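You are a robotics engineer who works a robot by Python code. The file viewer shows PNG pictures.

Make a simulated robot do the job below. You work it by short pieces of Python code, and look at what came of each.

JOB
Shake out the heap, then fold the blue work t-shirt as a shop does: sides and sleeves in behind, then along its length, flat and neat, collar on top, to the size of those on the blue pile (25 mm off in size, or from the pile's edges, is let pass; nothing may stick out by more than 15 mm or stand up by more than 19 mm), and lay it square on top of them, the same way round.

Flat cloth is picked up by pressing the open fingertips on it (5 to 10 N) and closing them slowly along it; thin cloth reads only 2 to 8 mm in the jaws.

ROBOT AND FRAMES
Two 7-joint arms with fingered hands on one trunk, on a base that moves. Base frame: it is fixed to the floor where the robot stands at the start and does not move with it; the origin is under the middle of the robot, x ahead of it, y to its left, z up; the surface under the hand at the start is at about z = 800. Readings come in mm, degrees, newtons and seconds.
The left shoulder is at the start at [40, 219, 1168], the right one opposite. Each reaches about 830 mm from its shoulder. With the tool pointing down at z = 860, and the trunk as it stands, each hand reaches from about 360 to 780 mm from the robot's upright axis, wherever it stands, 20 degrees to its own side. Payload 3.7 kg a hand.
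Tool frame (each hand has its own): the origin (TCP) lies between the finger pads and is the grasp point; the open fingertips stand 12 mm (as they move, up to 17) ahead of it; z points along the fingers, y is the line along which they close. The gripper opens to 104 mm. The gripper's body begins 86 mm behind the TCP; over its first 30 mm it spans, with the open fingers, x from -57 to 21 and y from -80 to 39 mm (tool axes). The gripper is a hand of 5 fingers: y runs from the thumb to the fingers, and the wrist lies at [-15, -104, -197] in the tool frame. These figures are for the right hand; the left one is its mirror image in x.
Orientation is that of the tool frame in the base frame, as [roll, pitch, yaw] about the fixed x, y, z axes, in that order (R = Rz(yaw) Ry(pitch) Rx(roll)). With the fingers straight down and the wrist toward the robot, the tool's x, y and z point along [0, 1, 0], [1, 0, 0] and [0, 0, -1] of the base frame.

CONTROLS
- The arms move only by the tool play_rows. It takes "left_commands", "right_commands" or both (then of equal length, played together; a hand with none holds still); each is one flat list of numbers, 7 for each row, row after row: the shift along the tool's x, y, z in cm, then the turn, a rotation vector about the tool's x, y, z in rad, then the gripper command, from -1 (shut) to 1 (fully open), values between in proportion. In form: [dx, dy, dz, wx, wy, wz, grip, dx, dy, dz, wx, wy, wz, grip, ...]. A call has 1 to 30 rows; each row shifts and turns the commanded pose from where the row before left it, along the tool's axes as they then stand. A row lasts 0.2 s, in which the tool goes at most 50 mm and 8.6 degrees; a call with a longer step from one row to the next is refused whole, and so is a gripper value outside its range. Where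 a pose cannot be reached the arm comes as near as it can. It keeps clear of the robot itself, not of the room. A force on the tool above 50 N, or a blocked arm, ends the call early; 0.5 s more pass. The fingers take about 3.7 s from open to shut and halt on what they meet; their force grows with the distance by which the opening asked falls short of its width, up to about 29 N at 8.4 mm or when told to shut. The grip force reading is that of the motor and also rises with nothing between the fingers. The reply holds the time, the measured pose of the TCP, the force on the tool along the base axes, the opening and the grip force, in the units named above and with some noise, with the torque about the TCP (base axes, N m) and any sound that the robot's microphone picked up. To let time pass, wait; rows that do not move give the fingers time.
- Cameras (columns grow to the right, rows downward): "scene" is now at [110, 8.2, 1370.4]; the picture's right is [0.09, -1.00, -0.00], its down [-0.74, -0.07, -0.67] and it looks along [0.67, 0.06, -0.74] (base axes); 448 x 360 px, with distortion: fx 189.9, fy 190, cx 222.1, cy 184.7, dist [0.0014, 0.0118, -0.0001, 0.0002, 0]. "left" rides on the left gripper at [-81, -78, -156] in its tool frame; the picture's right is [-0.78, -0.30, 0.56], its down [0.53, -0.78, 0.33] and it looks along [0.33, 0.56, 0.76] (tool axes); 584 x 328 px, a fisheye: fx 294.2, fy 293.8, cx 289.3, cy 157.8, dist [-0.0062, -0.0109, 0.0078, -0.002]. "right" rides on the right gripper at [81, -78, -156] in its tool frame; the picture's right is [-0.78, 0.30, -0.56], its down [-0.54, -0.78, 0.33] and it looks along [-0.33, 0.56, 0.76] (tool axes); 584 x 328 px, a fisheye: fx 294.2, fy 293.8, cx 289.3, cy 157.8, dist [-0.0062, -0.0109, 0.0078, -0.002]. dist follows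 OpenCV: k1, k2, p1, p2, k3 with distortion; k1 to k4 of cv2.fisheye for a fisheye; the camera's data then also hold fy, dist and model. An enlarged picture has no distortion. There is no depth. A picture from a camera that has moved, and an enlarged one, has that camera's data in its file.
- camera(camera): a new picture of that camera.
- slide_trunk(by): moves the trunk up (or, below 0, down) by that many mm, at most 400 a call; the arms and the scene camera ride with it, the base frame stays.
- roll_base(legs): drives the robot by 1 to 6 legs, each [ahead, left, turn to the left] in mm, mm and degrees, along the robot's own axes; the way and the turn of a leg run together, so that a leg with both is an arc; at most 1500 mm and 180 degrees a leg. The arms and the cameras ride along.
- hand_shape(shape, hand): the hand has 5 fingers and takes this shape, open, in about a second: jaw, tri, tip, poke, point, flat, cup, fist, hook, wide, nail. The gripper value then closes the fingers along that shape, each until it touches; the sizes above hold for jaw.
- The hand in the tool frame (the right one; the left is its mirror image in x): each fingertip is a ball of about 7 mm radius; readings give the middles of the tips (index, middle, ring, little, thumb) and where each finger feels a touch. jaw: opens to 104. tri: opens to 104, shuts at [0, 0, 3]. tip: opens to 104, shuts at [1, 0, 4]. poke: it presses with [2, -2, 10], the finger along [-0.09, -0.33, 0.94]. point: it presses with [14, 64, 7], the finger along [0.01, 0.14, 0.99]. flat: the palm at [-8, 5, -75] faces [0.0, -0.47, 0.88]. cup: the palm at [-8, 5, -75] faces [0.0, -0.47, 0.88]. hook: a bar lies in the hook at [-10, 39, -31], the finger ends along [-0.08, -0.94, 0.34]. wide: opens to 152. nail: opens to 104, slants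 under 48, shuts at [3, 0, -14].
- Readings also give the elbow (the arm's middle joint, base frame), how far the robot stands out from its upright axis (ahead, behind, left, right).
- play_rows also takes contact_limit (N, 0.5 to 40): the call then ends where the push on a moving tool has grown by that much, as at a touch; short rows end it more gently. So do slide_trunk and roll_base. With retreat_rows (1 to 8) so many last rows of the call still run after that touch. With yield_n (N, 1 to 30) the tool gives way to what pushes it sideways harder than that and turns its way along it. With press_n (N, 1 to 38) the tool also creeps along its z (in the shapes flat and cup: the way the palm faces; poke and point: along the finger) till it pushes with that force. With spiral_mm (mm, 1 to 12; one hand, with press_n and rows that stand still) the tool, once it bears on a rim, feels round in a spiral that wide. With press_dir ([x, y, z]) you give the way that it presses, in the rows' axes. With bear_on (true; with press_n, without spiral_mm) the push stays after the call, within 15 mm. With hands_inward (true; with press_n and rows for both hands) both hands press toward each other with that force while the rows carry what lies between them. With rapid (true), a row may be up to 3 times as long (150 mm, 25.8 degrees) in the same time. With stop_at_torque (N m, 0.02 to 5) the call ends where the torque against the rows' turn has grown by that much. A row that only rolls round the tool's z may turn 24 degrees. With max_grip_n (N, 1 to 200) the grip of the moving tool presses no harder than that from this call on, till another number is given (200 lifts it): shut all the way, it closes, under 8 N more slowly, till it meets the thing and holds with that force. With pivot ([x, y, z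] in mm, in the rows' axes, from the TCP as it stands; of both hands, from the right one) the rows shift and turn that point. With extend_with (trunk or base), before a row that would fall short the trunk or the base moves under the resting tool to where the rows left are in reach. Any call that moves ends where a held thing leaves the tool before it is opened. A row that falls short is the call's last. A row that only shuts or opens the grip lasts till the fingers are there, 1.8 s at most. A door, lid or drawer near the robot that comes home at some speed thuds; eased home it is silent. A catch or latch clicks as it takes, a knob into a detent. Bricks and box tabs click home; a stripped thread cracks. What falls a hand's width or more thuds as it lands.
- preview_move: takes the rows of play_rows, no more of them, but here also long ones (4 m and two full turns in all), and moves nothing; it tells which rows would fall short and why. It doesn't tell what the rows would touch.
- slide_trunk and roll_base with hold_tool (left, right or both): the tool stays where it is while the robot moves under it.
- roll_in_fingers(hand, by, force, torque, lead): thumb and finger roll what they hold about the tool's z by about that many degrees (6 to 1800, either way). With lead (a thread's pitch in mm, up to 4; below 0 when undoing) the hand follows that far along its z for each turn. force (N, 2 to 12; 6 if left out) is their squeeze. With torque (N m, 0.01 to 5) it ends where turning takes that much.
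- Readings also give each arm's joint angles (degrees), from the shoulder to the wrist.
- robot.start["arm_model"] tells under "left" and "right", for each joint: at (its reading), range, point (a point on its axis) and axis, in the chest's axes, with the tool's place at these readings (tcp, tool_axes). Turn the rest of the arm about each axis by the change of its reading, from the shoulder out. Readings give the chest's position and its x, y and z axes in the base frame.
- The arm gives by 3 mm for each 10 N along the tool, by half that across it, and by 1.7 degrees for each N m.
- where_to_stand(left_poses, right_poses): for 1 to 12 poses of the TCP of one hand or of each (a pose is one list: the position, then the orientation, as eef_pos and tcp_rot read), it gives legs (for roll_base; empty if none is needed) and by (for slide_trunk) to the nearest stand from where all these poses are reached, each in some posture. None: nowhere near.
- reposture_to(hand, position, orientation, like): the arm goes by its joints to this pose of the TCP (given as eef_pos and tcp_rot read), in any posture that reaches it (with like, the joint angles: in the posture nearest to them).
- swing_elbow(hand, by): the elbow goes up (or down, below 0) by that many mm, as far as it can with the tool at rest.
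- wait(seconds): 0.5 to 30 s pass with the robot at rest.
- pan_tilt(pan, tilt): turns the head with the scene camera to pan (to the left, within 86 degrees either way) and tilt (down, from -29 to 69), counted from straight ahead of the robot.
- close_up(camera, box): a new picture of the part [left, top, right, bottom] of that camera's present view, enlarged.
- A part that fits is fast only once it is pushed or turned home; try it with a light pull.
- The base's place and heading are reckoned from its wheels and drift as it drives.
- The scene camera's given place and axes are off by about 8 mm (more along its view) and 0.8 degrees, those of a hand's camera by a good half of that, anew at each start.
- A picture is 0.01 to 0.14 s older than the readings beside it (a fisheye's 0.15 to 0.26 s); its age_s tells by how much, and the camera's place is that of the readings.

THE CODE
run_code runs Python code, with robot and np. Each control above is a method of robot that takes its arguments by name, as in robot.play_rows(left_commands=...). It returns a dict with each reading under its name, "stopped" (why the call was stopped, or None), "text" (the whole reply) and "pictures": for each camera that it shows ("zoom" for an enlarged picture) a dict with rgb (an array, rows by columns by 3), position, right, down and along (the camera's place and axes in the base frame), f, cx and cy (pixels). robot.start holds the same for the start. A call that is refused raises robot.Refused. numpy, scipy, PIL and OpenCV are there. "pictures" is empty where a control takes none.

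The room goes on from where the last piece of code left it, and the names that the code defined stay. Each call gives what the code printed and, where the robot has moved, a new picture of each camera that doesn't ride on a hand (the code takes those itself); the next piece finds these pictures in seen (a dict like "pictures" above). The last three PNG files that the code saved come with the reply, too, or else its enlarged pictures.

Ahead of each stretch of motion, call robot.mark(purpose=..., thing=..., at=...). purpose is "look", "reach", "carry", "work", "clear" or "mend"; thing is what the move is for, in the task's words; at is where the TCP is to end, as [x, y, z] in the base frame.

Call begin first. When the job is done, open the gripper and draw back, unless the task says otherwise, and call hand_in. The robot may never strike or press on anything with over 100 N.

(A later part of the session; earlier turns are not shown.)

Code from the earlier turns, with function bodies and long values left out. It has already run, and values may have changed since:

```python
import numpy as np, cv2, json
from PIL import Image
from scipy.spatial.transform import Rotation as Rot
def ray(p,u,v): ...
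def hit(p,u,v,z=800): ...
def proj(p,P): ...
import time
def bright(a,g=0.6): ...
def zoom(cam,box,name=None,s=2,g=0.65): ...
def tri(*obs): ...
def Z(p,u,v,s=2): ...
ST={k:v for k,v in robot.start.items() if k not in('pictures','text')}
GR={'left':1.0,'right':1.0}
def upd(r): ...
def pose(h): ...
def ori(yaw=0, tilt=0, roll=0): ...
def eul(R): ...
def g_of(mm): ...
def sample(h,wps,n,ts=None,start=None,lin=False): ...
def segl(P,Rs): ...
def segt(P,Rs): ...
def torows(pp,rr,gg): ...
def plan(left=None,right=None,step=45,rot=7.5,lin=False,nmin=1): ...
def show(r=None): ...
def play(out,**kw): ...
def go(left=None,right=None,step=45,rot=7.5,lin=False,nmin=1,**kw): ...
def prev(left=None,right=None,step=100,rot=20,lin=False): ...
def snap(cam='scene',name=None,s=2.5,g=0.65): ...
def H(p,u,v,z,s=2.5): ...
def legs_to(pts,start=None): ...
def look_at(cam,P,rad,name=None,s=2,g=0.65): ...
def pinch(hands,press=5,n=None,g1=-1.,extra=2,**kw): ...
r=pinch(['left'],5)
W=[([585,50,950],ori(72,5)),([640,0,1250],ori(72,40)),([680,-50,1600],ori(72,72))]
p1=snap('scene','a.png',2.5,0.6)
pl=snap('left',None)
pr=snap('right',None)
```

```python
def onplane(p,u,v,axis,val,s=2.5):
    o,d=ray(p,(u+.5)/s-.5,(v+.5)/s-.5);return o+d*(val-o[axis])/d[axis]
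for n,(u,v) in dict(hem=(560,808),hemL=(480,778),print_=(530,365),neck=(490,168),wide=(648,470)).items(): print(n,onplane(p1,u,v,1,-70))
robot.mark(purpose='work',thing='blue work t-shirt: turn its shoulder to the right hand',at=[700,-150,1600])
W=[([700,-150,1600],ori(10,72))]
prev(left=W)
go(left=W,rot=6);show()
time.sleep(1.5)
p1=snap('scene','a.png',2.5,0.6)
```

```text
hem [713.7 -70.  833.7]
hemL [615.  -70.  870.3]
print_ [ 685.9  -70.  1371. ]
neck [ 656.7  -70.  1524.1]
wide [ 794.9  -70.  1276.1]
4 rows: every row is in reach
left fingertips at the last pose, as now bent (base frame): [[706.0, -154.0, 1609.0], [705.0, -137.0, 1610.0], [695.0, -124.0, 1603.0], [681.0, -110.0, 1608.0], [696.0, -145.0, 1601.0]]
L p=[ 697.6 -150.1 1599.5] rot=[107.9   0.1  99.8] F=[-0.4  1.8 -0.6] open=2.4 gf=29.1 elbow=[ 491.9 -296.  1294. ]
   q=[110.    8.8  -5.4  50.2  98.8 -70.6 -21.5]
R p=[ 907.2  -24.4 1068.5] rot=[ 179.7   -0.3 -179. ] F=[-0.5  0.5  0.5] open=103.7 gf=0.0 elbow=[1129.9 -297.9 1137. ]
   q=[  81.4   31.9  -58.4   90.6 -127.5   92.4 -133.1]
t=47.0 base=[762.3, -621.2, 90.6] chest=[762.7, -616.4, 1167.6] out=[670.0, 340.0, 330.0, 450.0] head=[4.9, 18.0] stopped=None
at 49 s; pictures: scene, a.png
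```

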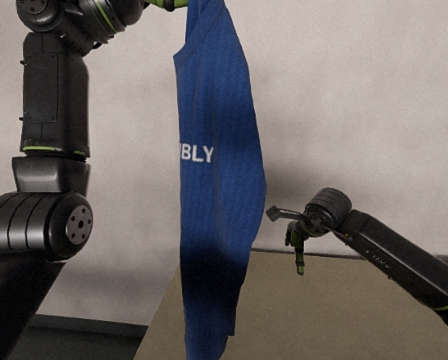

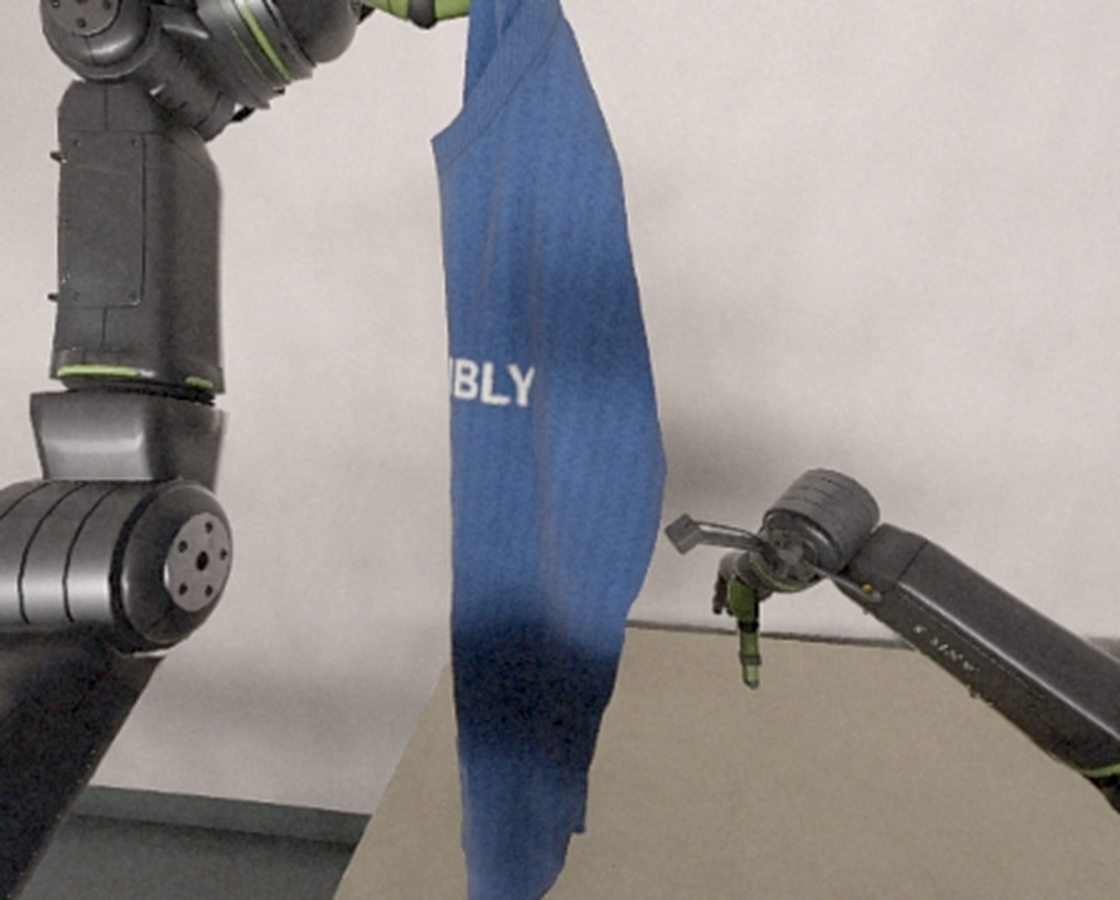

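```python
def ori2(yaw,tilt,spin=0): return ori(yaw,tilt)*Rot.from_euler('z',spin,degrees=True)
print(ori2(160,90,90).as_matrix().round(2).tolist())
AM=robot.start['arm_model']
def fk(h,q,full=False):
    m=AM[h];R=np.eye(3);t=np.zeros(3);pts=[];axs=[]
    for i in range(7):
        a=np.array(m['axis'][i]);a=a/np.linalg.norm(a);p=np.array(m['point'][i])
        pts.append(R@p+t);axs.append(R@a)
        Ri=Rot.from_rotvec(a*np.radians(q[i]-m['at'][i])).as_matrix()
        t=t+R@(p-Ri@p);R=R@Ri
    P=R@np.array(m['tcp'])+t;T=R@np.array(m['tool_axes']).T
    return (P,T,np.array(pts),np.array(axs)) if full else (P,T)
def chest(base=None,z=None):
    if base is None:
        return np.array(ST['chest position']),np.array(ST['chest axes']).T
    c=Rot.from_euler('z',base[2],degrees=True).as_matrix()
    return np.array([base[0],base[1],z if z else ST['chest position'][2]])+c@np.array([4,0,0]),c
def ik(h,P,R,q0,ch=None,it=60):
    c,C=ch if ch is not None else chest();Pt=C.T@(np.array(P,float)-c);Tt=C.T@R.as_matrix()
    q=np.array(q0,float);rg=np.array(AM[h]['range']);mid=rg.mean(1);hw=(rg[:,1]-rg[:,0])/2
    for k in range(it):
        p,T,pts,axs=fk(h,q,True)
        e=np.r_[(Pt-p)/200,Rot.from_matrix(Tt@T.T).as_rotvec()]
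        if np.linalg.norm(e)<2e-3:break
        J=np.vstack([np.cross(axs,p-pts).T/200,axs.T])
        w=np.ones(7)
        for _ in range(3):
            dq=w*(J*w).T.dot(np.linalg.solve((J*w)@(J*w).T+1e-3*np.eye(6),e))
            bad=((q>=rg[:,1]-.01)&(dq>0))|((q<=rg[:,0]+.01)&(dq<0))
            if not bad.any():break
            w[bad]=0
        dq=np.degrees(dq);dq*=min(1,10/(np.abs(dq).max()+1e-9));q=np.clip(q+dq,rg[:,0],rg[:,1])
    p,T,pts,axs=fk(h,q,True)
    return q,np.linalg.norm(Pt-p),np.degrees(Rot.from_matrix(Tt@T.T).magnitude()),c+C@pts[3]
def simpath(h,wps,q0=None,ch=None,start=None,n=24,every=4):
    pp,rr,gg=sample(h,wps,n,start=start);q=np.array(ST[h+'_joint angles'] if q0 is None else q0)
    for i in range(1,n+1):
        q,ep,er,el=ik(h,pp[i],rr[i],q,ch)
        if i%every==0 or ep>3: print(h[0],i,pp[i].round(),'q',q.round(),'err %.0f %.0f'%(ep,er),'elb',el.round())
    return q
c,C=chest()
for h in('left','right'): print(c+C@fk(h,ST[h+'_joint angles'])[0],ST[h+'_eef_pos'])
W=[([930,-110,1420],ori2(160,90,90))]
simpath('right',W);prev(right=W)
```

```text
[[-0.0, 0.34, -0.94], [-0.0, 0.94, 0.34], [1.0, 0.0, -0.0]]
[ 698.2 -154.7 1600.8] [697.6, -150.1, 1599.5]
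[ 907.1  -27.2 1070.3] [907.2, -24.4, 1068.5]
r 4 [ 911.  -39. 1127.] q [  81.   36.  -49.   94. -120.   90. -127.] err 0 0 elb [1154. -311. 1139.]
r 8 [ 915.  -53. 1186.] q [  80.   40.  -40.   97. -114.   87. -120.] err 0 0 elb [1172. -324. 1140.]
r 12 [ 919.  -67. 1244.] q [  79.   42.  -32.   99. -109.   84. -111.] err 0 0 elb [1184. -334. 1138.]
r 16 [ 922.  -81. 1303.] q [  78.   43.  -25.  102. -108.   79. -101.] err 0 0 elb [1190. -339. 1135.]
r 20 [ 926.  -96. 1361.] q [  77.   43.  -19.  104. -109.   75.  -89.] err 0 0 elb [1190. -339. 1134.]
r 24 [ 930. -110. 1420.] q [  78.   41.  -16.  107. -114.   71.  -75.] err 0 0 elb [1182. -332. 1136.]
5 rows: every row is in reach
right fingertips at the last pose, as now bent (base frame): [[947.0, -56.0, 1427.0], [946.0, -55.0, 1410.0], [950.0, -56.0, 1393.0], [967.0, -65.0, 1378.0], [907.0, -167.0, 1421.0]]
at 49 s; pictures: scene
```

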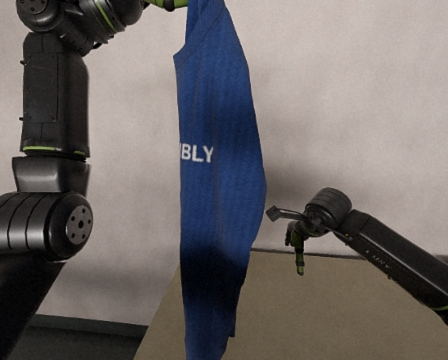

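```python
robot.mark(purpose='reach',thing='shoulder of the blue work t-shirt',at=[780,-130,1450])
go(right=[([925,-115,1440],ori2(165,90,90),0.6)]);show()
pr=snap('right','b.png',2,0.6)
p1=snap('scene',None)
zs=zoom('scene',[150,0,330,200],'a.png',2.4)
```

```text
L p=[ 698.6 -150.6 1599.5] rot=[107.9   0.   99.7] F=[-0.3  2.1 -0.5] open=2.4 gf=29.2 elbow=[ 492.  -297.9 1295.1]
   q=[110.7   8.7  -5.4  49.2  98.8 -70.7 -21.9]
R p=[ 924.3 -117.  1440.6] rot=[-179.1  -89.9  164.3] F=[-0.1  0.4 -0.1] open=84.6 gf=0.1 elbow=[1173. -324. 1152.]
   q=[  82.3   39.   -15.   102.  -108.4   72.6  -79. ]
t=52.9 base=[762.3, -621.2, 90.6] chest=[763.2, -617.1, 1165.4] out=[570.0, 340.0, 330.0, 490.0] head=[4.9, 18.0] stopped=None
at 53 s; pictures: scene, b.png, a.png
```

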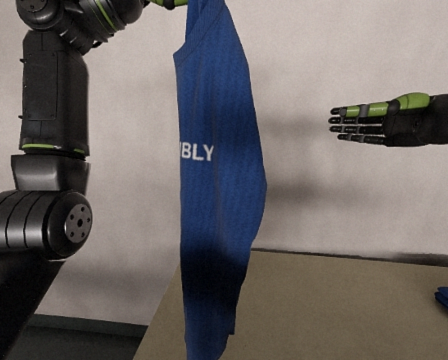

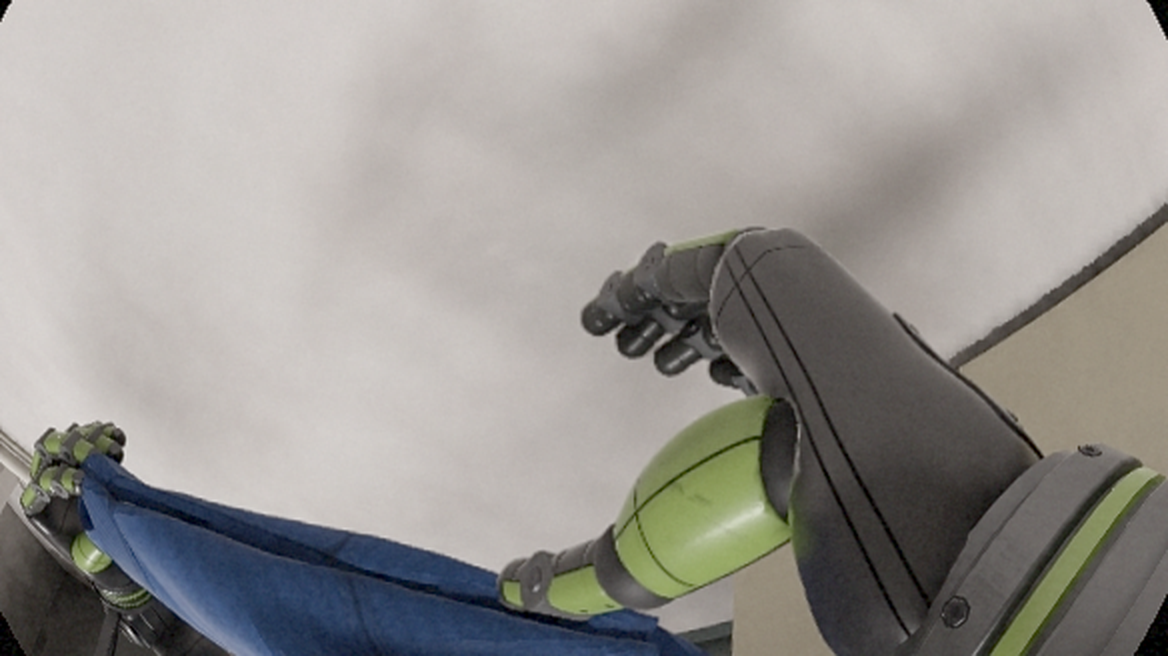

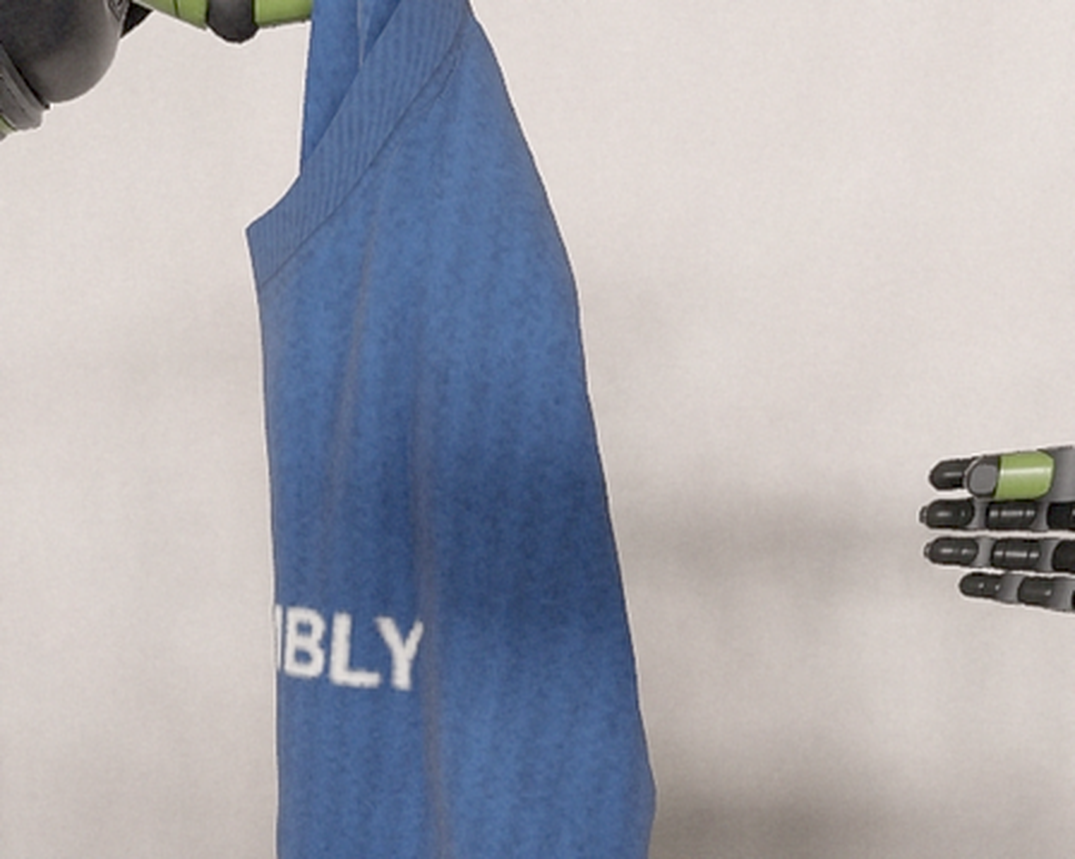

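```python
def warp(p,pts):
    sh=pts.shape[:2];uv=proj(p,pts.reshape(-1,3)).reshape(*sh,2).astype(np.float32)
    h,w=p['rgb'].shape[:2]
    ok=(uv[...,0]>=0)&(uv[...,0]<=w-1)&(uv[...,1]>=0)&(uv[...,1]<=h-1)
    return cv2.remap(p['rgb'],uv[...,0],uv[...,1],cv2.INTER_CUBIC),ok
def tiles(cam,pts,tile=None):
    p=robot.camera(camera=cam)['pictures'][cam];h,w=p['rgb'].shape[:2]
    img,ok0=warp(p,pts)
    uv=proj(p,pts[::8,::8].reshape(-1,3));m=(uv[:,0]>=0)&(uv[:,0]<w)&(uv[:,1]>=0)&(uv[:,1]<h)
    if not m.any(): return img*0,p
    lo=uv[m].min(0);hi=uv[m].max(0);tile=tile or (110 if cam=='scene' else 170)
    nx,ny=np.maximum(1,np.ceil((hi-lo)/tile)).astype(int)
    xs=np.linspace(lo[0],hi[0],nx+1);ys=np.linspace(lo[1],hi[1],ny+1)
    full=proj(p,pts.reshape(-1,3)).reshape(*pts.shape[:2],2)
    for i in range(nx):
        for j in range(ny):
            cell=(full[...,0]>=xs[i]-2)&(full[...,0]<=xs[i+1]+2)&(full[...,1]>=ys[j]-2)&(full[...,1]<=ys[j+1]+2)
            if cell.sum()<50: continue
            try: z=zoom(cam,[max(0,xs[i]-4),max(0,ys[j]-4),min(w,xs[i+1]+5),min(h,ys[j+1]+5)])
            except robot.Refused as e: print(e);continue
            im,ok=warp(z,pts);img[ok&cell]=im[ok&cell]
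    img[~ok0]=0
    return img,p
def vview(cam,T,wmm,hmm,name,px=1000,g=0.6,tile=None,up=(0,0,1)):
    p=robot.camera(camera=cam)['pictures'][cam];o=np.array(p['position']);a=np.array(T,float)-o;D=np.linalg.norm(a);a/=D
    r=np.cross(a,up);r/=np.linalg.norm(r);d=np.cross(a,r)
    k=px/max(wmm,hmm);Wd,Hd=int(wmm*k),int(hmm*k)
    v=dict(position=o,right=r,down=d,along=a,f=k*D,cx=Wd/2,cy=Hd/2)
    U,V=np.meshgrid(np.arange(Wd),np.arange(Hd))
    pts=o+a*D+((U-Wd/2)/k)[...,None]*r+((V-Hd/2)/k)[...,None]*d
    v['rgb'],_=tiles(cam,pts,tile)
    if name: Image.fromarray(bright(v['rgb'],g)).save(name)
    return v
t0=time.time()
vr=vview('right',[750,-130,1420],300,480,'a.png',1100,0.5)
vs=vview('scene',[750,-130,1400],300,480,'b.png',1100,0.5)
print(time.time()-t0)
```

```text
9.842220544815063
at 53 s; pictures: a.png, b.png
```

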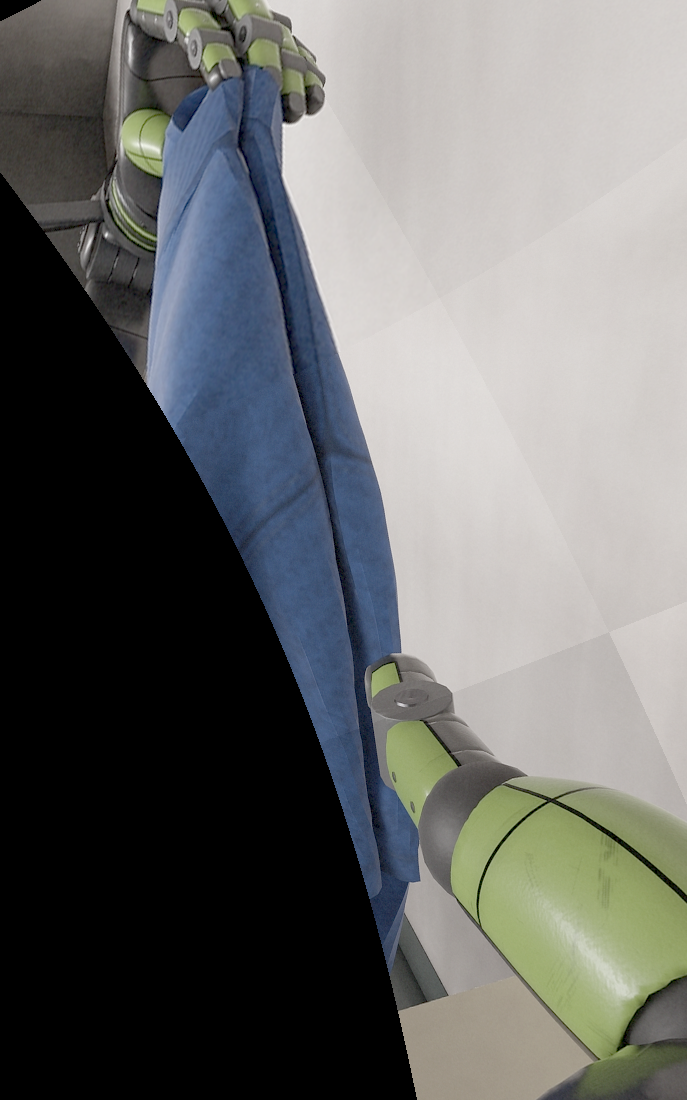

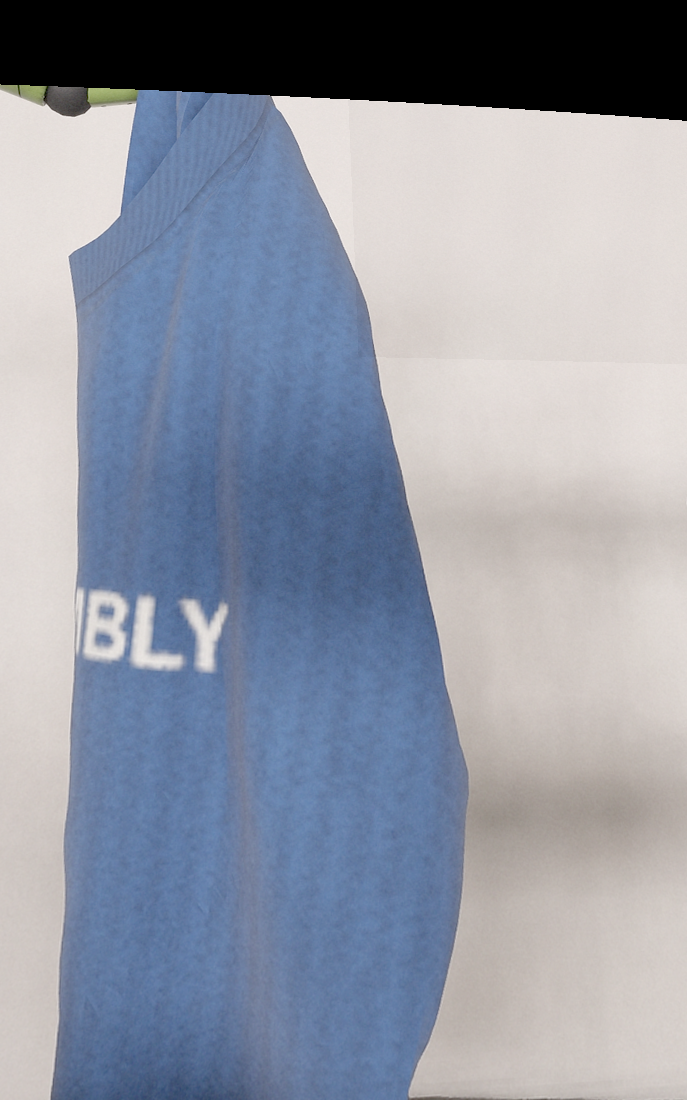

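```python
def bluemask(img):
    a=img.astype(float)+1
    return ((a[...,2]/a[...,0]>1.25)&(a[...,2]>a[...,1]*1.05)&(a.sum(-1)>12)).astype(np.uint8)
ms=bluemask(vs['rgb'])
def along_ray_to_edge(v,u,w,v2,m2,rng=(150,600)):
    o,d=ray(v,u,w);ts=np.arange(*rng,1.);P=o+ts[:,None]*d;uv=proj(v2,P).round().astype(int)
    ins=np.array([0<=a<m2.shape[1] and 0<=b<m2.shape[0] and m2[b,a] for a,b in uv],bool)
    if not ins.any(): return None
    i=np.where(ins)[0];return P[i[0]],P[i[-1]],uv[i[0]]
for n,(u,w) in dict(neckN=(238,148),n1=(275,275),n2=(295,390),tipN=(320,478),n3=(345,610),n4=(358,735),endN=(380,890),tipF=(330,450),tipF2=(370,462),f3=(397,600),endF=(420,880)).items():
    print(n,along_ray_to_edge(vr,u,w,vs,ms))
print(vr['position'],vs['position'])
```

```text
neckN None
n1 (array([ 744.8, -156.3, 1533. ]), array([ 648.7, -132.8, 1536.2]), array([330, 219]))
n2 (array([ 760.5, -153.3, 1490.6]), array([ 631.8, -118.9, 1476.5]), array([369, 328]))
tipN (array([ 767.4, -145.6, 1456.7]), array([ 626.2, -103.1, 1424.3]), array([385, 415]))
n3 (array([ 780.7, -139.7, 1404.9]), array([ 616.6,  -84.3, 1334.4]), array([416, 540]))
n4 (array([ 792. , -137.8, 1353.9]), array([ 605.2,  -70.8, 1233.7]), array([441, 658]))
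endN (array([ 803.3, -131.4, 1283.8]), array([ 637.6,  -65.1, 1126.3]), array([464, 813]))
tipF (array([ 765.6, -140.8, 1467.3]), array([ 623.9,  -96.1, 1440.2]), array([380, 391]))
tipF2 (array([ 767.9, -124.8, 1461.9]), array([ 614.5,  -67.4, 1429.4]), array([384, 408]))
f3 (array([ 781.5, -117.4, 1406.8]), array([ 602.9,  -42.5, 1330.9]), array([413, 534]))
endF (array([ 806.4, -114.3, 1286.8]), array([ 644. ,  -37.2, 1132.4]), array([466, 793]))
[1054.5 -232.  1522.7] [ 752.6 -493.6 1417.7]
at 53 s; pictures: none, as the robot has not moved
```

```python
W=[([835,-125,1455],ori2(192,90,90),g_of(50))]
simpath('right',W,every=12);prev(right=W)
go(right=W);show()
vr=vview('right',[765,-135,1440],300,400,'a.png',1100,0.5)
vs=vview('scene',[770,-130,1400],300,480,'b.png',1000,0.5)
```

```text
r 12 [ 880. -121. 1448.] q [ 84.  32. -15.  93. -99.  71. -89.] err 0 0 elb [1141. -302. 1156.]
r 24 [ 835. -125. 1455.] q [ 87.  24. -16.  83. -90.  73. -99.] err 0 0 elb [1101. -283. 1168.]
2 rows: every row is in reach
right fingertips at the last pose, as now bent (base frame): [[821.0, -78.0, 1462.0], [821.0, -78.0, 1445.0], [825.0, -77.0, 1429.0], [840.0, -75.0, 1413.0], [842.0, -174.0, 1456.0]]
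L p=[ 697.8 -150.  1599.4] rot=[107.9   0.1  99.7] F=[-0.4  2.2 -0.3] open=2.4 gf=29.1 elbow=[ 492.  -297.9 1295.1]
   q=[110.6   8.7  -5.4  49.2  98.8 -70.7 -21.8]
R p=[ 834.9 -123.7 1454.9] rot=[ 130.8  -89.9 -118.9] F=[-0.4  0.2  0.4] open=50.4 gf=0.1 elbow=[1104.1 -284.1 1170.1]
   q=[ 87.   24.7 -16.5  83.9 -89.3  72.1 -99.1]
t=54.8 base=[762.3, -621.2, 90.6] chest=[762.7, -616.6, 1165.4] out=[570.0, 340.0, 330.0, 420.0] head=[4.9, 18.0] stopped=None
at 55 s; pictures: scene, a.png, b.png
```

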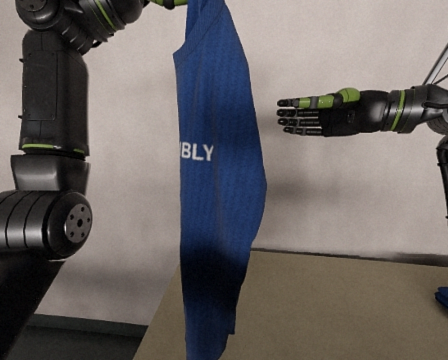

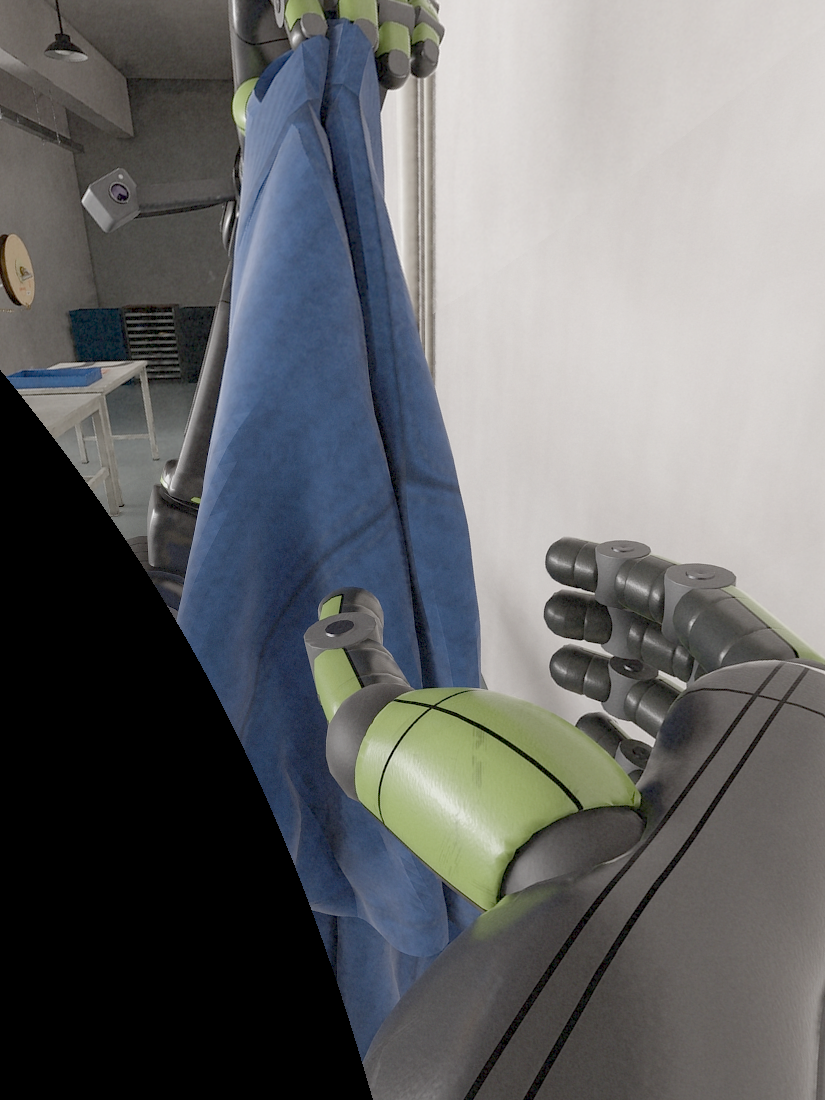

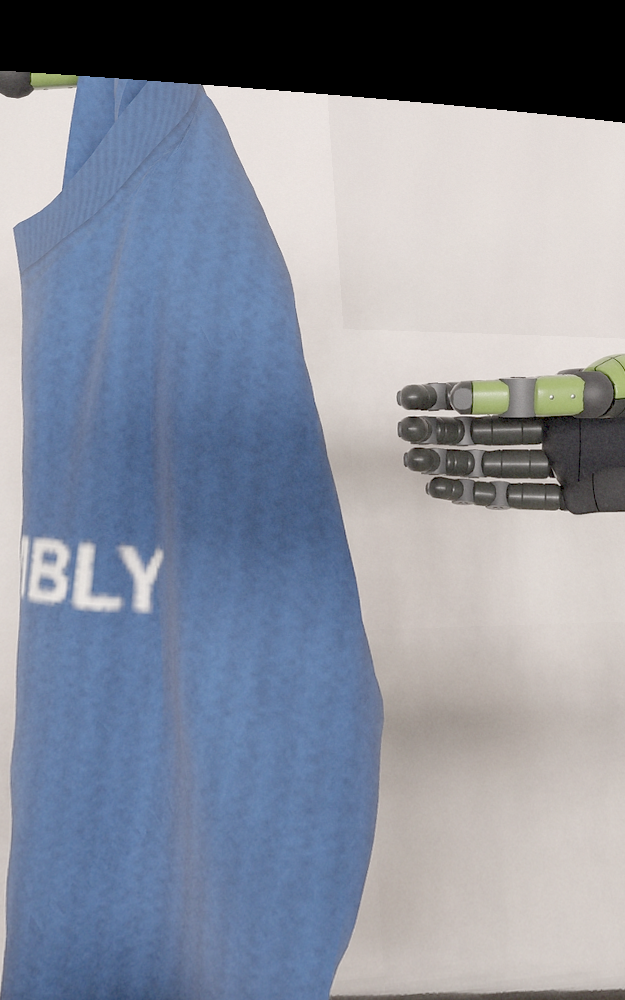

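```python
def tri_r(*rays):
    A=np.zeros((3,3));b=np.zeros(3)
    for o,d in rays:
        d=d/np.linalg.norm(d);M=np.eye(3)-np.outer(d,d);A+=M;b+=M@o
    return np.linalg.solve(A,b)
ms=bluemask(vs['rgb'])
def R2(a,b): return np.array(a),np.array(b)-np.array(a)
print(tri_r(R2((767.4,-145.6,1456.7),(626.2,-103.1,1424.3)),ray(vr,395,505)))
print(tri_r(R2((765.6,-140.8,1467.3),(623.9,-96.1,1440.2)),ray(vr,405,475)))
print(tri_r(R2((803.3,-131.4,1283.8),(637.6,-65.1,1126.3)),ray(vr,445,945)))
for n,(u,w) in dict(n1=(350,260),n2=(372,400),tipN=(395,505),n3=(415,620),endN=(445,945),tipF=(405,475),tipF2=(458,490),seamN2=(300,580)).items():
    print(n,along_ray_to_edge(vr,u,w,vs,ms,(100,500)))
print(vr['position'],ST['right_fingertips'])
pl=snap('left','a.png',2,0.55)
```

```text
[ 747.3 -139.4 1451.8]
[ 750.1 -135.8 1464.2]
[ 789.8 -125.2 1270.1]
n1 (array([ 741.6, -153.2, 1537.7]), array([ 658.8, -148.5, 1537.9]), array([250, 189]))
n2 (array([ 759.8, -148.2, 1493.6]), array([ 637.2, -138.2, 1471.7]), array([292, 294]))
tipN (array([ 767.4, -141.5, 1458.3]), array([ 632.6, -126.4, 1413.2]), array([308, 375]))
n3 (array([ 776.8, -135.7, 1417.6]), array([ 625.9, -114.2, 1337.9]), array([328, 463]))
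endN (array([ 803.6, -127.4, 1286.4]), array([ 694.9, -105.2, 1149.8]), array([380, 730]))
tipF (array([ 764.8, -137.6, 1468.3]), array([ 631.3, -120.6, 1429.7]), array([302, 354]))
tipF2 (array([ 767.4, -119.2, 1462.8]), array([ 620.5,  -88.8, 1416.5]), array([306, 371]))
seamN2 (array([ 770.5, -175.8, 1433.1]), array([ 651.9, -179.8, 1380. ]), array([319, 426]))
[1003.2 -168.  1537.1] [[6.5, 31.9, 3.6], [-10.6, 32.8, 4.0], [-27.1, 33.5, 0.0], [-42.2, 34.4, -12.1], [0.4, -32.8, 2.7]]
at 55 s; pictures: a.png
```

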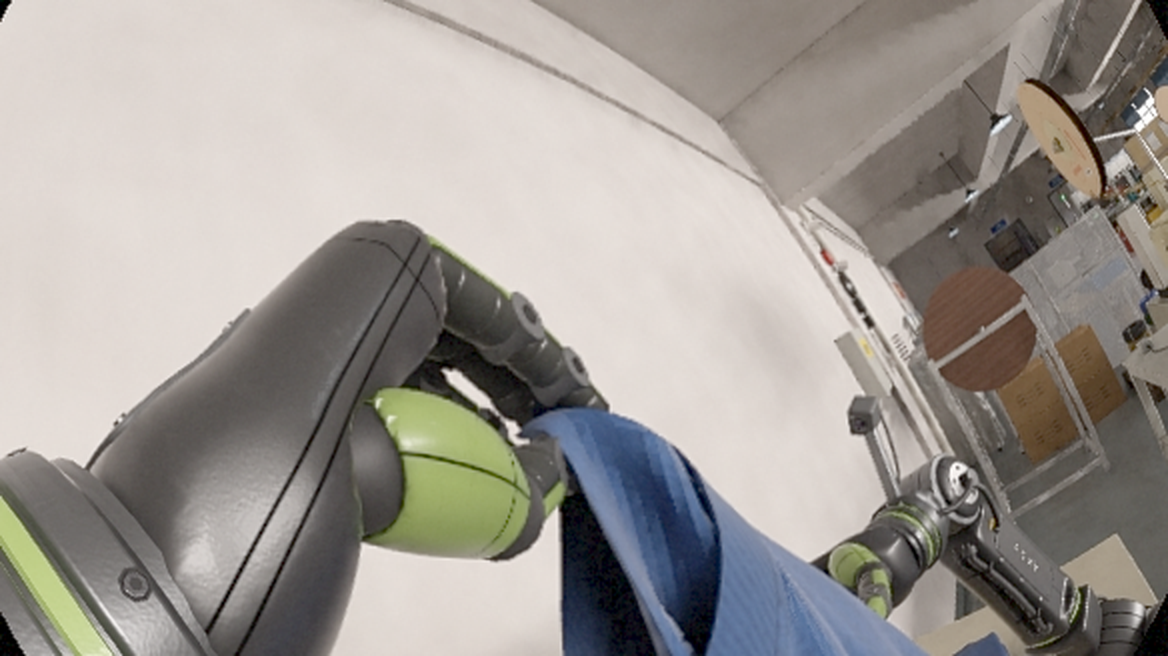

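```python
def tips(h):
    p,R=pose(h);return p+R.apply(np.array(ST[h+'_fingertips']))
def draw(v,pts,name,g=0.5,col=(255,0,0),labels=None):
    im=bright(v['rgb'],g).copy()
    for i,(a,b) in enumerate(proj(v,pts)):
        cv2.drawMarker(im,(int(round(a)),int(round(b))),col,cv2.MARKER_CROSS,9,1)
        if labels: cv2.putText(im,str(labels[i]),(int(a)+5,int(b)-5),0,0.45,col,1)
    Image.fromarray(im).save(name)
T=tips('right');print(T);print(proj(vs,T));print(proj(vr,T))
v2=vview('scene',[810,-130,1450],160,120,None,900,0.5)
draw(v2,T,'a.png');draw(vr,np.vstack([T,tips('left')]),'b.png')
```

```text
[[ 824.8  -93.2 1461.4]
 [ 824.2  -92.4 1444.3]
 [ 828.   -90.9 1427.8]
 [ 839.7  -87.5 1412.8]
 [ 839.  -156.4 1455.3]]
[[412.8 380.1]
 [411.2 412.8]
 [417.5 444. ]
 [437.6 472.2]
 [469.9 378.8]]
[[587.8 550.5]
 [584.4 603.8]
 [588.9 659.1]
 [610.  724. ]
 [369.6 606.2]]
at 55 s; pictures: a.png, b.png
```

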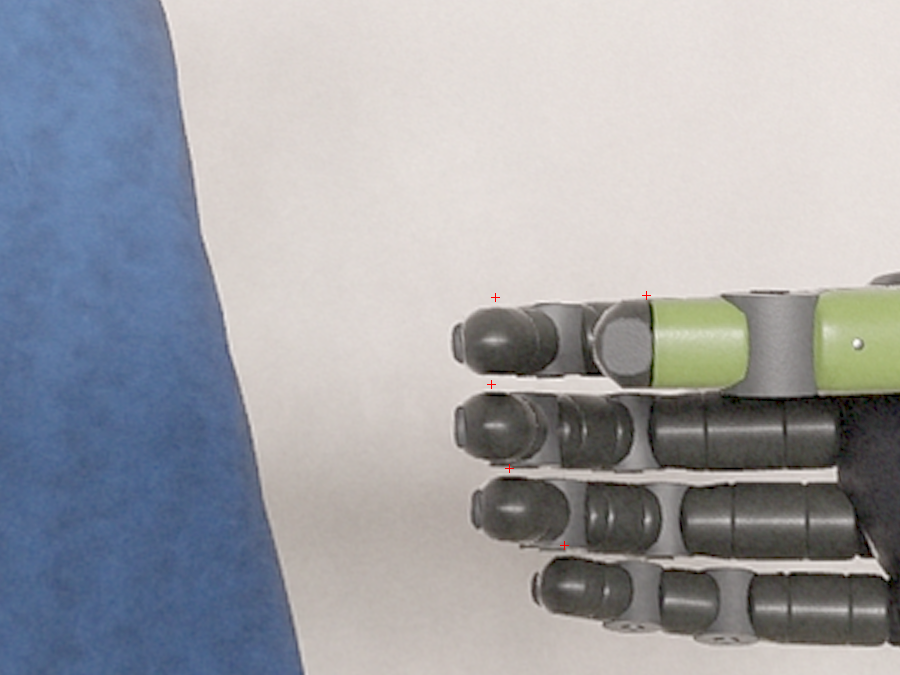

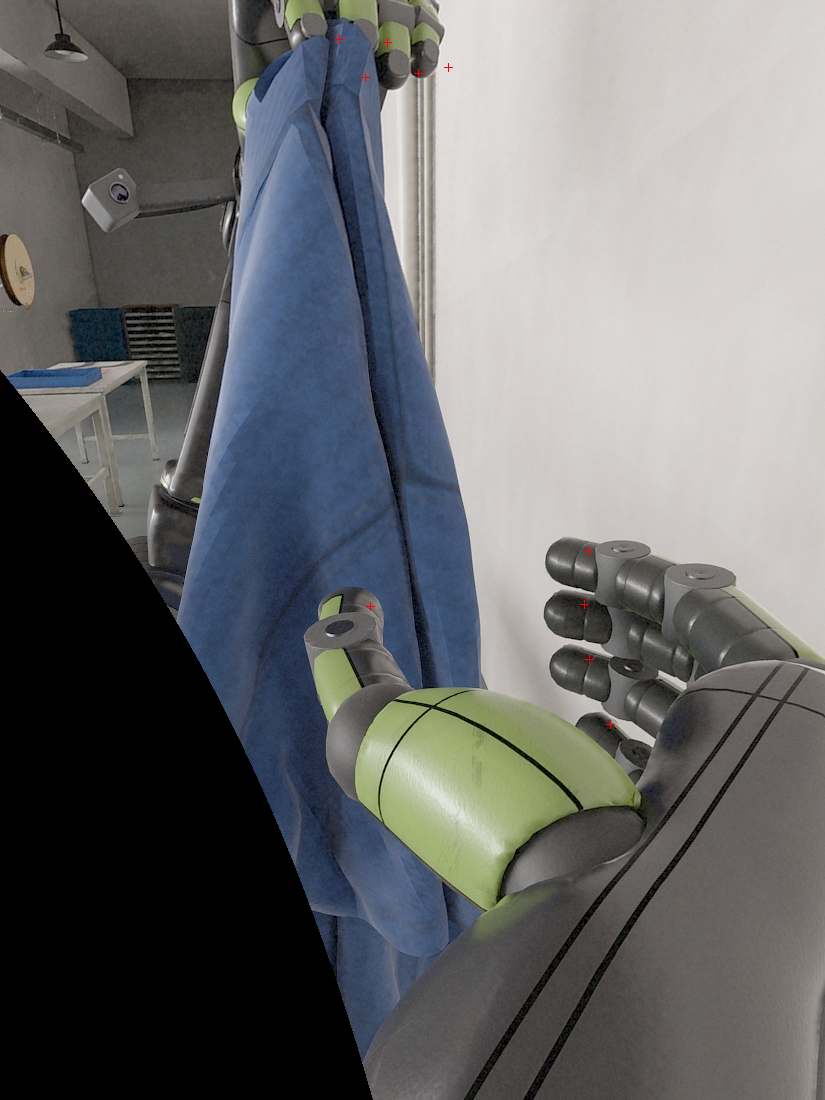

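```python
Rg=ori2(213,90,90);ez=Rg.apply([0,0,1]);ey=Rg.apply([0,1,0])
G=np.array([752,-132,1458.])
def tcp_for(depth): return G+depth*ez-32*ey-4*ez
W=[(tcp_for(-45),Rg),(tcp_for(-15),Rg)]
simpath('right',W+[(tcp_for(25),Rg)],every=12)
go(right=W,step=25,rot=6);show()
vr=vview('right',[755,-135,1450],220,260,'a.png',1000,0.5)
vs=vview('scene',[770,-130,1440],260,260,'b.png',800,0.5)
```

```text
r 12 [ 820. -129. 1458.] q [  91.   17.  -14.   67.  -77.   80. -115.] err 0 0 elb [1067. -271. 1188.]
r 24 [ 752. -170. 1458.] q [  89.   12.  -17.   75.  -79.   75. -109.] err 0 0 elb [1036. -264. 1179.]
L p=[ 697.5 -150.4 1599.5] rot=[107.9   0.   99.7] F=[-0.2  1.8 -0.2] open=2.4 gf=29.5 elbow=[ 492.  -297.9 1295.1]
   q=[110.6   8.7  -5.4  49.3  98.8 -70.7 -21.8]
R p=[ 785.2 -149.6 1458.4] rot=[  0.8 -89.7  31.9] F=[-0.3  0.2  0.5] open=50.4 gf=0.1 elbow=[1050.1 -267.2 1186.3]
   q=[  90.1   14.3  -15.5   70.   -75.7   78.6 -112.6]
t=57.8 base=[762.3, -621.2, 90.6] chest=[762.3, -616.5, 1165.2] out=[560.0, 340.0, 330.0, 360.0] head=[4.9, 18.0] stopped=None
at 58 s; pictures: scene, a.png, b.png
```

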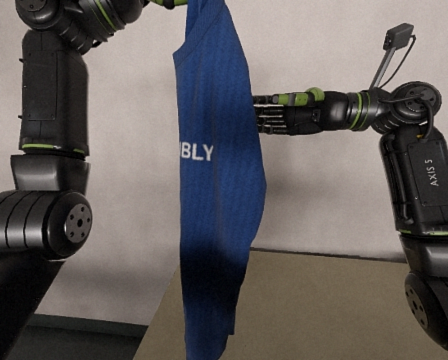

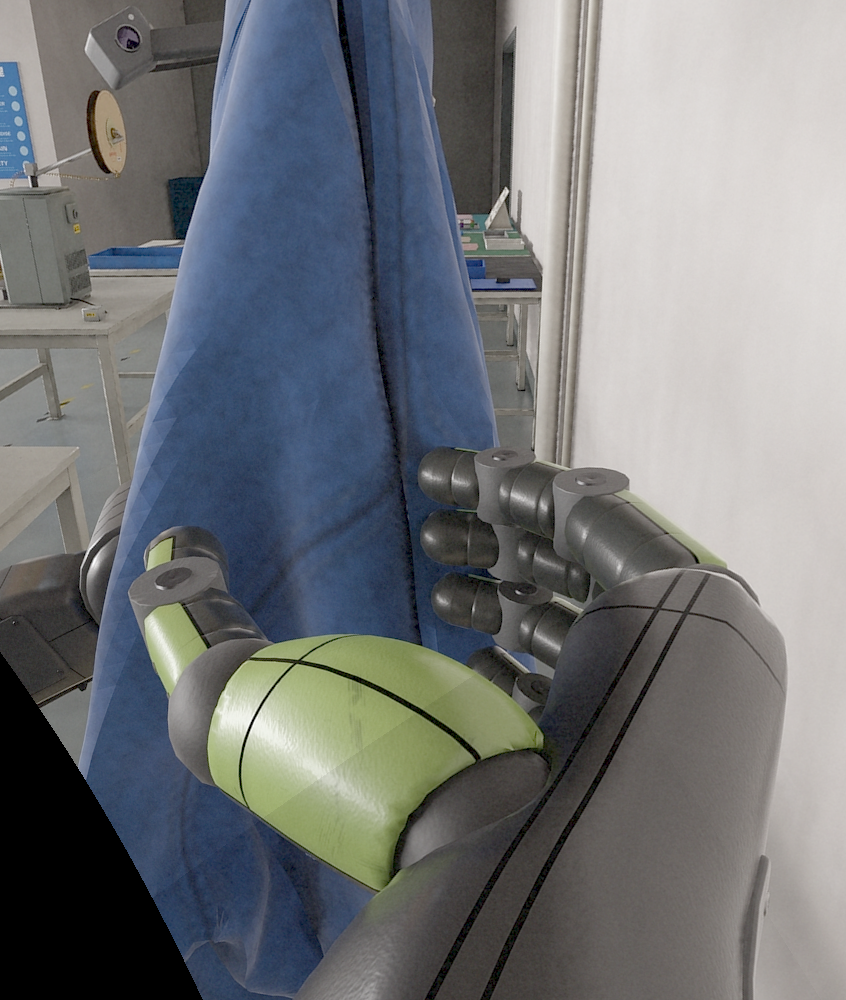

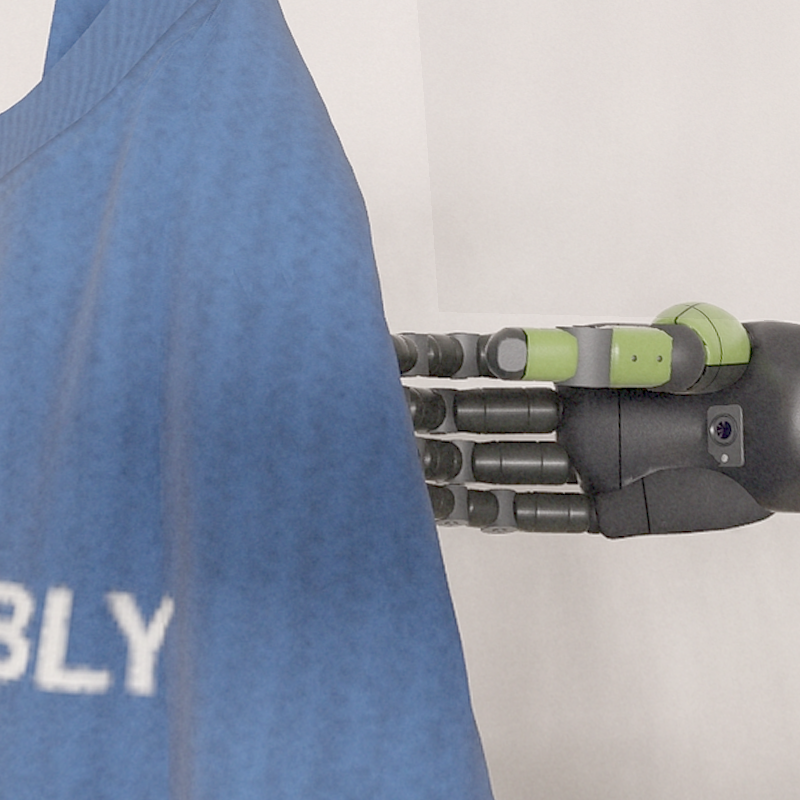

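```python
go(right=[(tcp_for(16),Rg)],step=11);show()
vr=vview('right',[755,-135,1450],220,260,'a.png',1000,0.5)
vs=vview('scene',[770,-130,1440],260,260,'b.png',800,0.5)
```

```text
L p=[ 696.7 -149.9 1599.2] rot=[107.9   0.1  99.8] F=[-0.7  1.8 -0.3] open=2.4 gf=29.4 elbow=[ 491.1 -296.  1294. ]
   q=[109.8   8.9  -5.4  50.5  98.8 -70.5 -21.4]
R p=[ 759.1 -165.5 1457.8] rot=[ 146.2  -89.6 -113. ] F=[-0.5 -0.1  0.5] open=50.4 gf=0.0 elbow=[1036.9 -263.9 1181.1]
   q=[  88.7   12.1  -15.7   74.8  -78.4   76.9 -109.4]
t=59.1 base=[762.3, -621.2, 90.6] chest=[761.9, -616.5, 1168.5] out=[540.0, 340.0, 330.0, 340.0] head=[4.9, 18.0] stopped=None
at 60 s; pictures: scene, a.png, b.png
```

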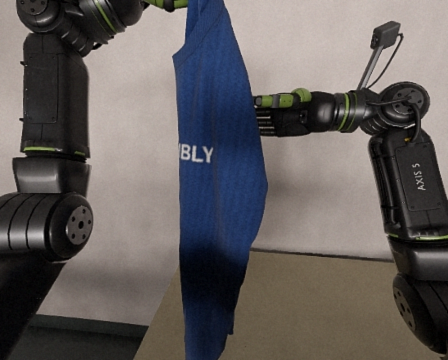

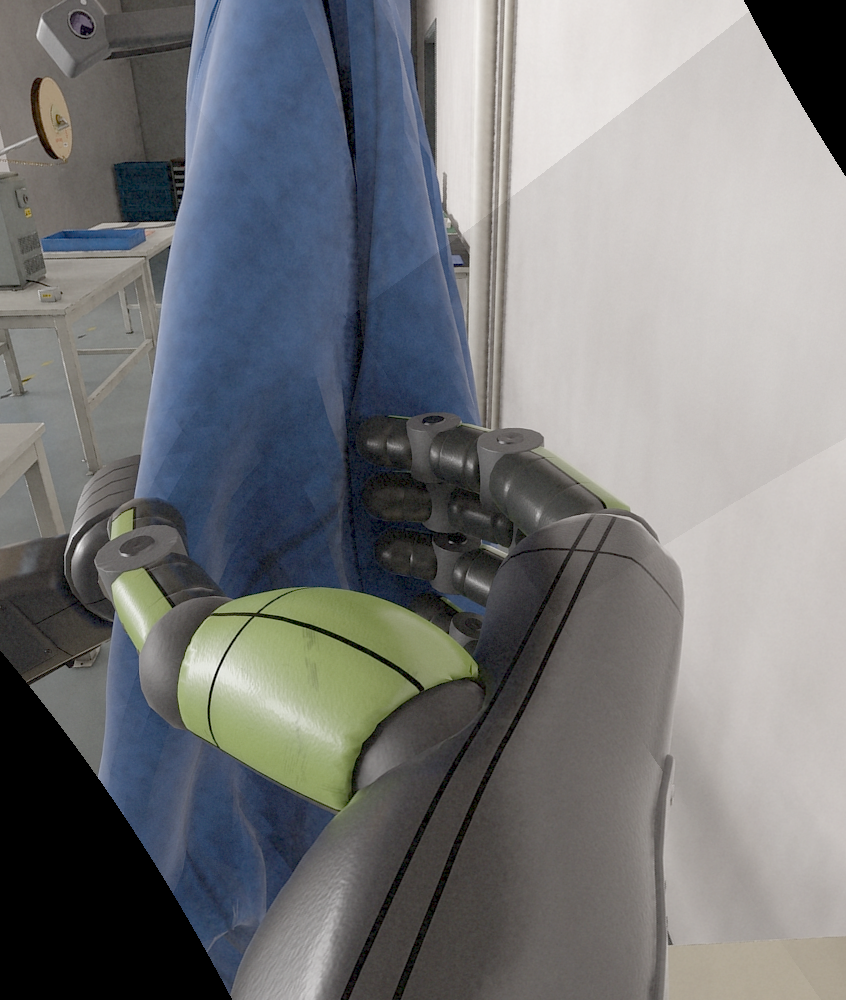

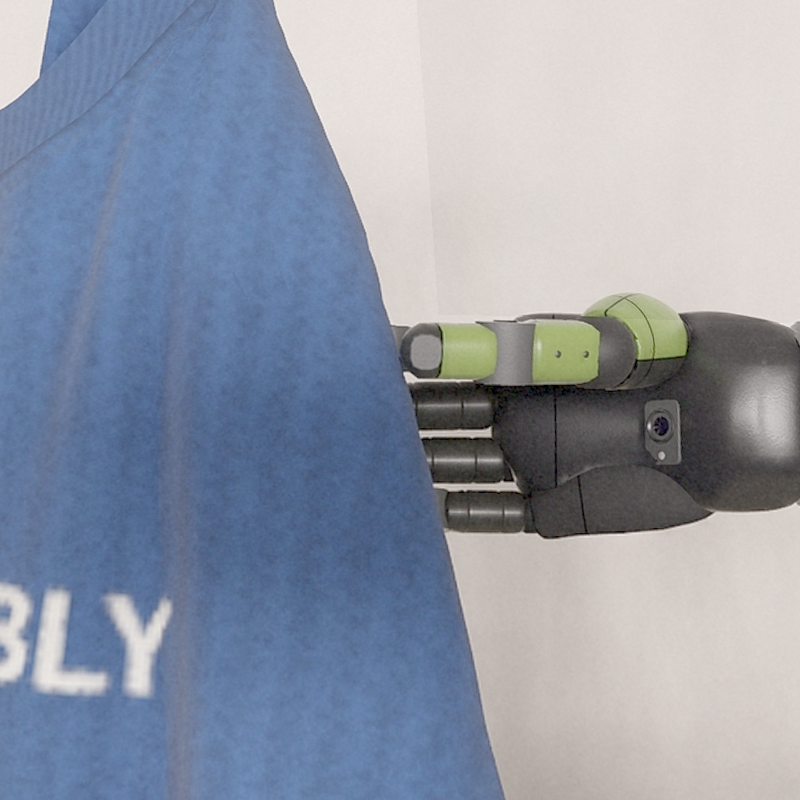

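```python
go(right=[(tcp_for(24)+5*ey,Rg,-1.0)],nmin=10)
r=upd(robot.play_rows(right_commands=[0,0,0,0,0,0,-1]*2));show()
vr=vview('right',[755,-150,1450],220,260,'a.png',1000,0.5)
vs=vview('scene',[770,-140,1440],260,260,'b.png',800,0.5)
```

```text
L p=[ 697.1 -150.4 1599.7] rot=[107.9   0.   99.8] F=[-0.4  1.9 -0.2] open=2.4 gf=29.2 elbow=[ 491.9 -296.  1295.1]
   q=[110.1   8.8  -5.4  50.1  98.8 -70.6 -21.5]
R p=[ 750.  -165.2 1458.1] rot=[-91.3 -89.7 124.5] F=[0.  0.  0.2] open=0.4 gf=28.6 elbow=[1037.9 -265.1 1183.8]
   q=[  89.4   12.4  -18.3   74.5  -77.2   74.8 -109. ]
t=63.5 base=[762.3, -621.2, 90.6] chest=[762.2, -616.5, 1167.6] out=[540.0, 340.0, 330.0, 350.0] head=[4.9, 18.0] stopped=None
at 64 s; pictures: scene, a.png, b.png
```

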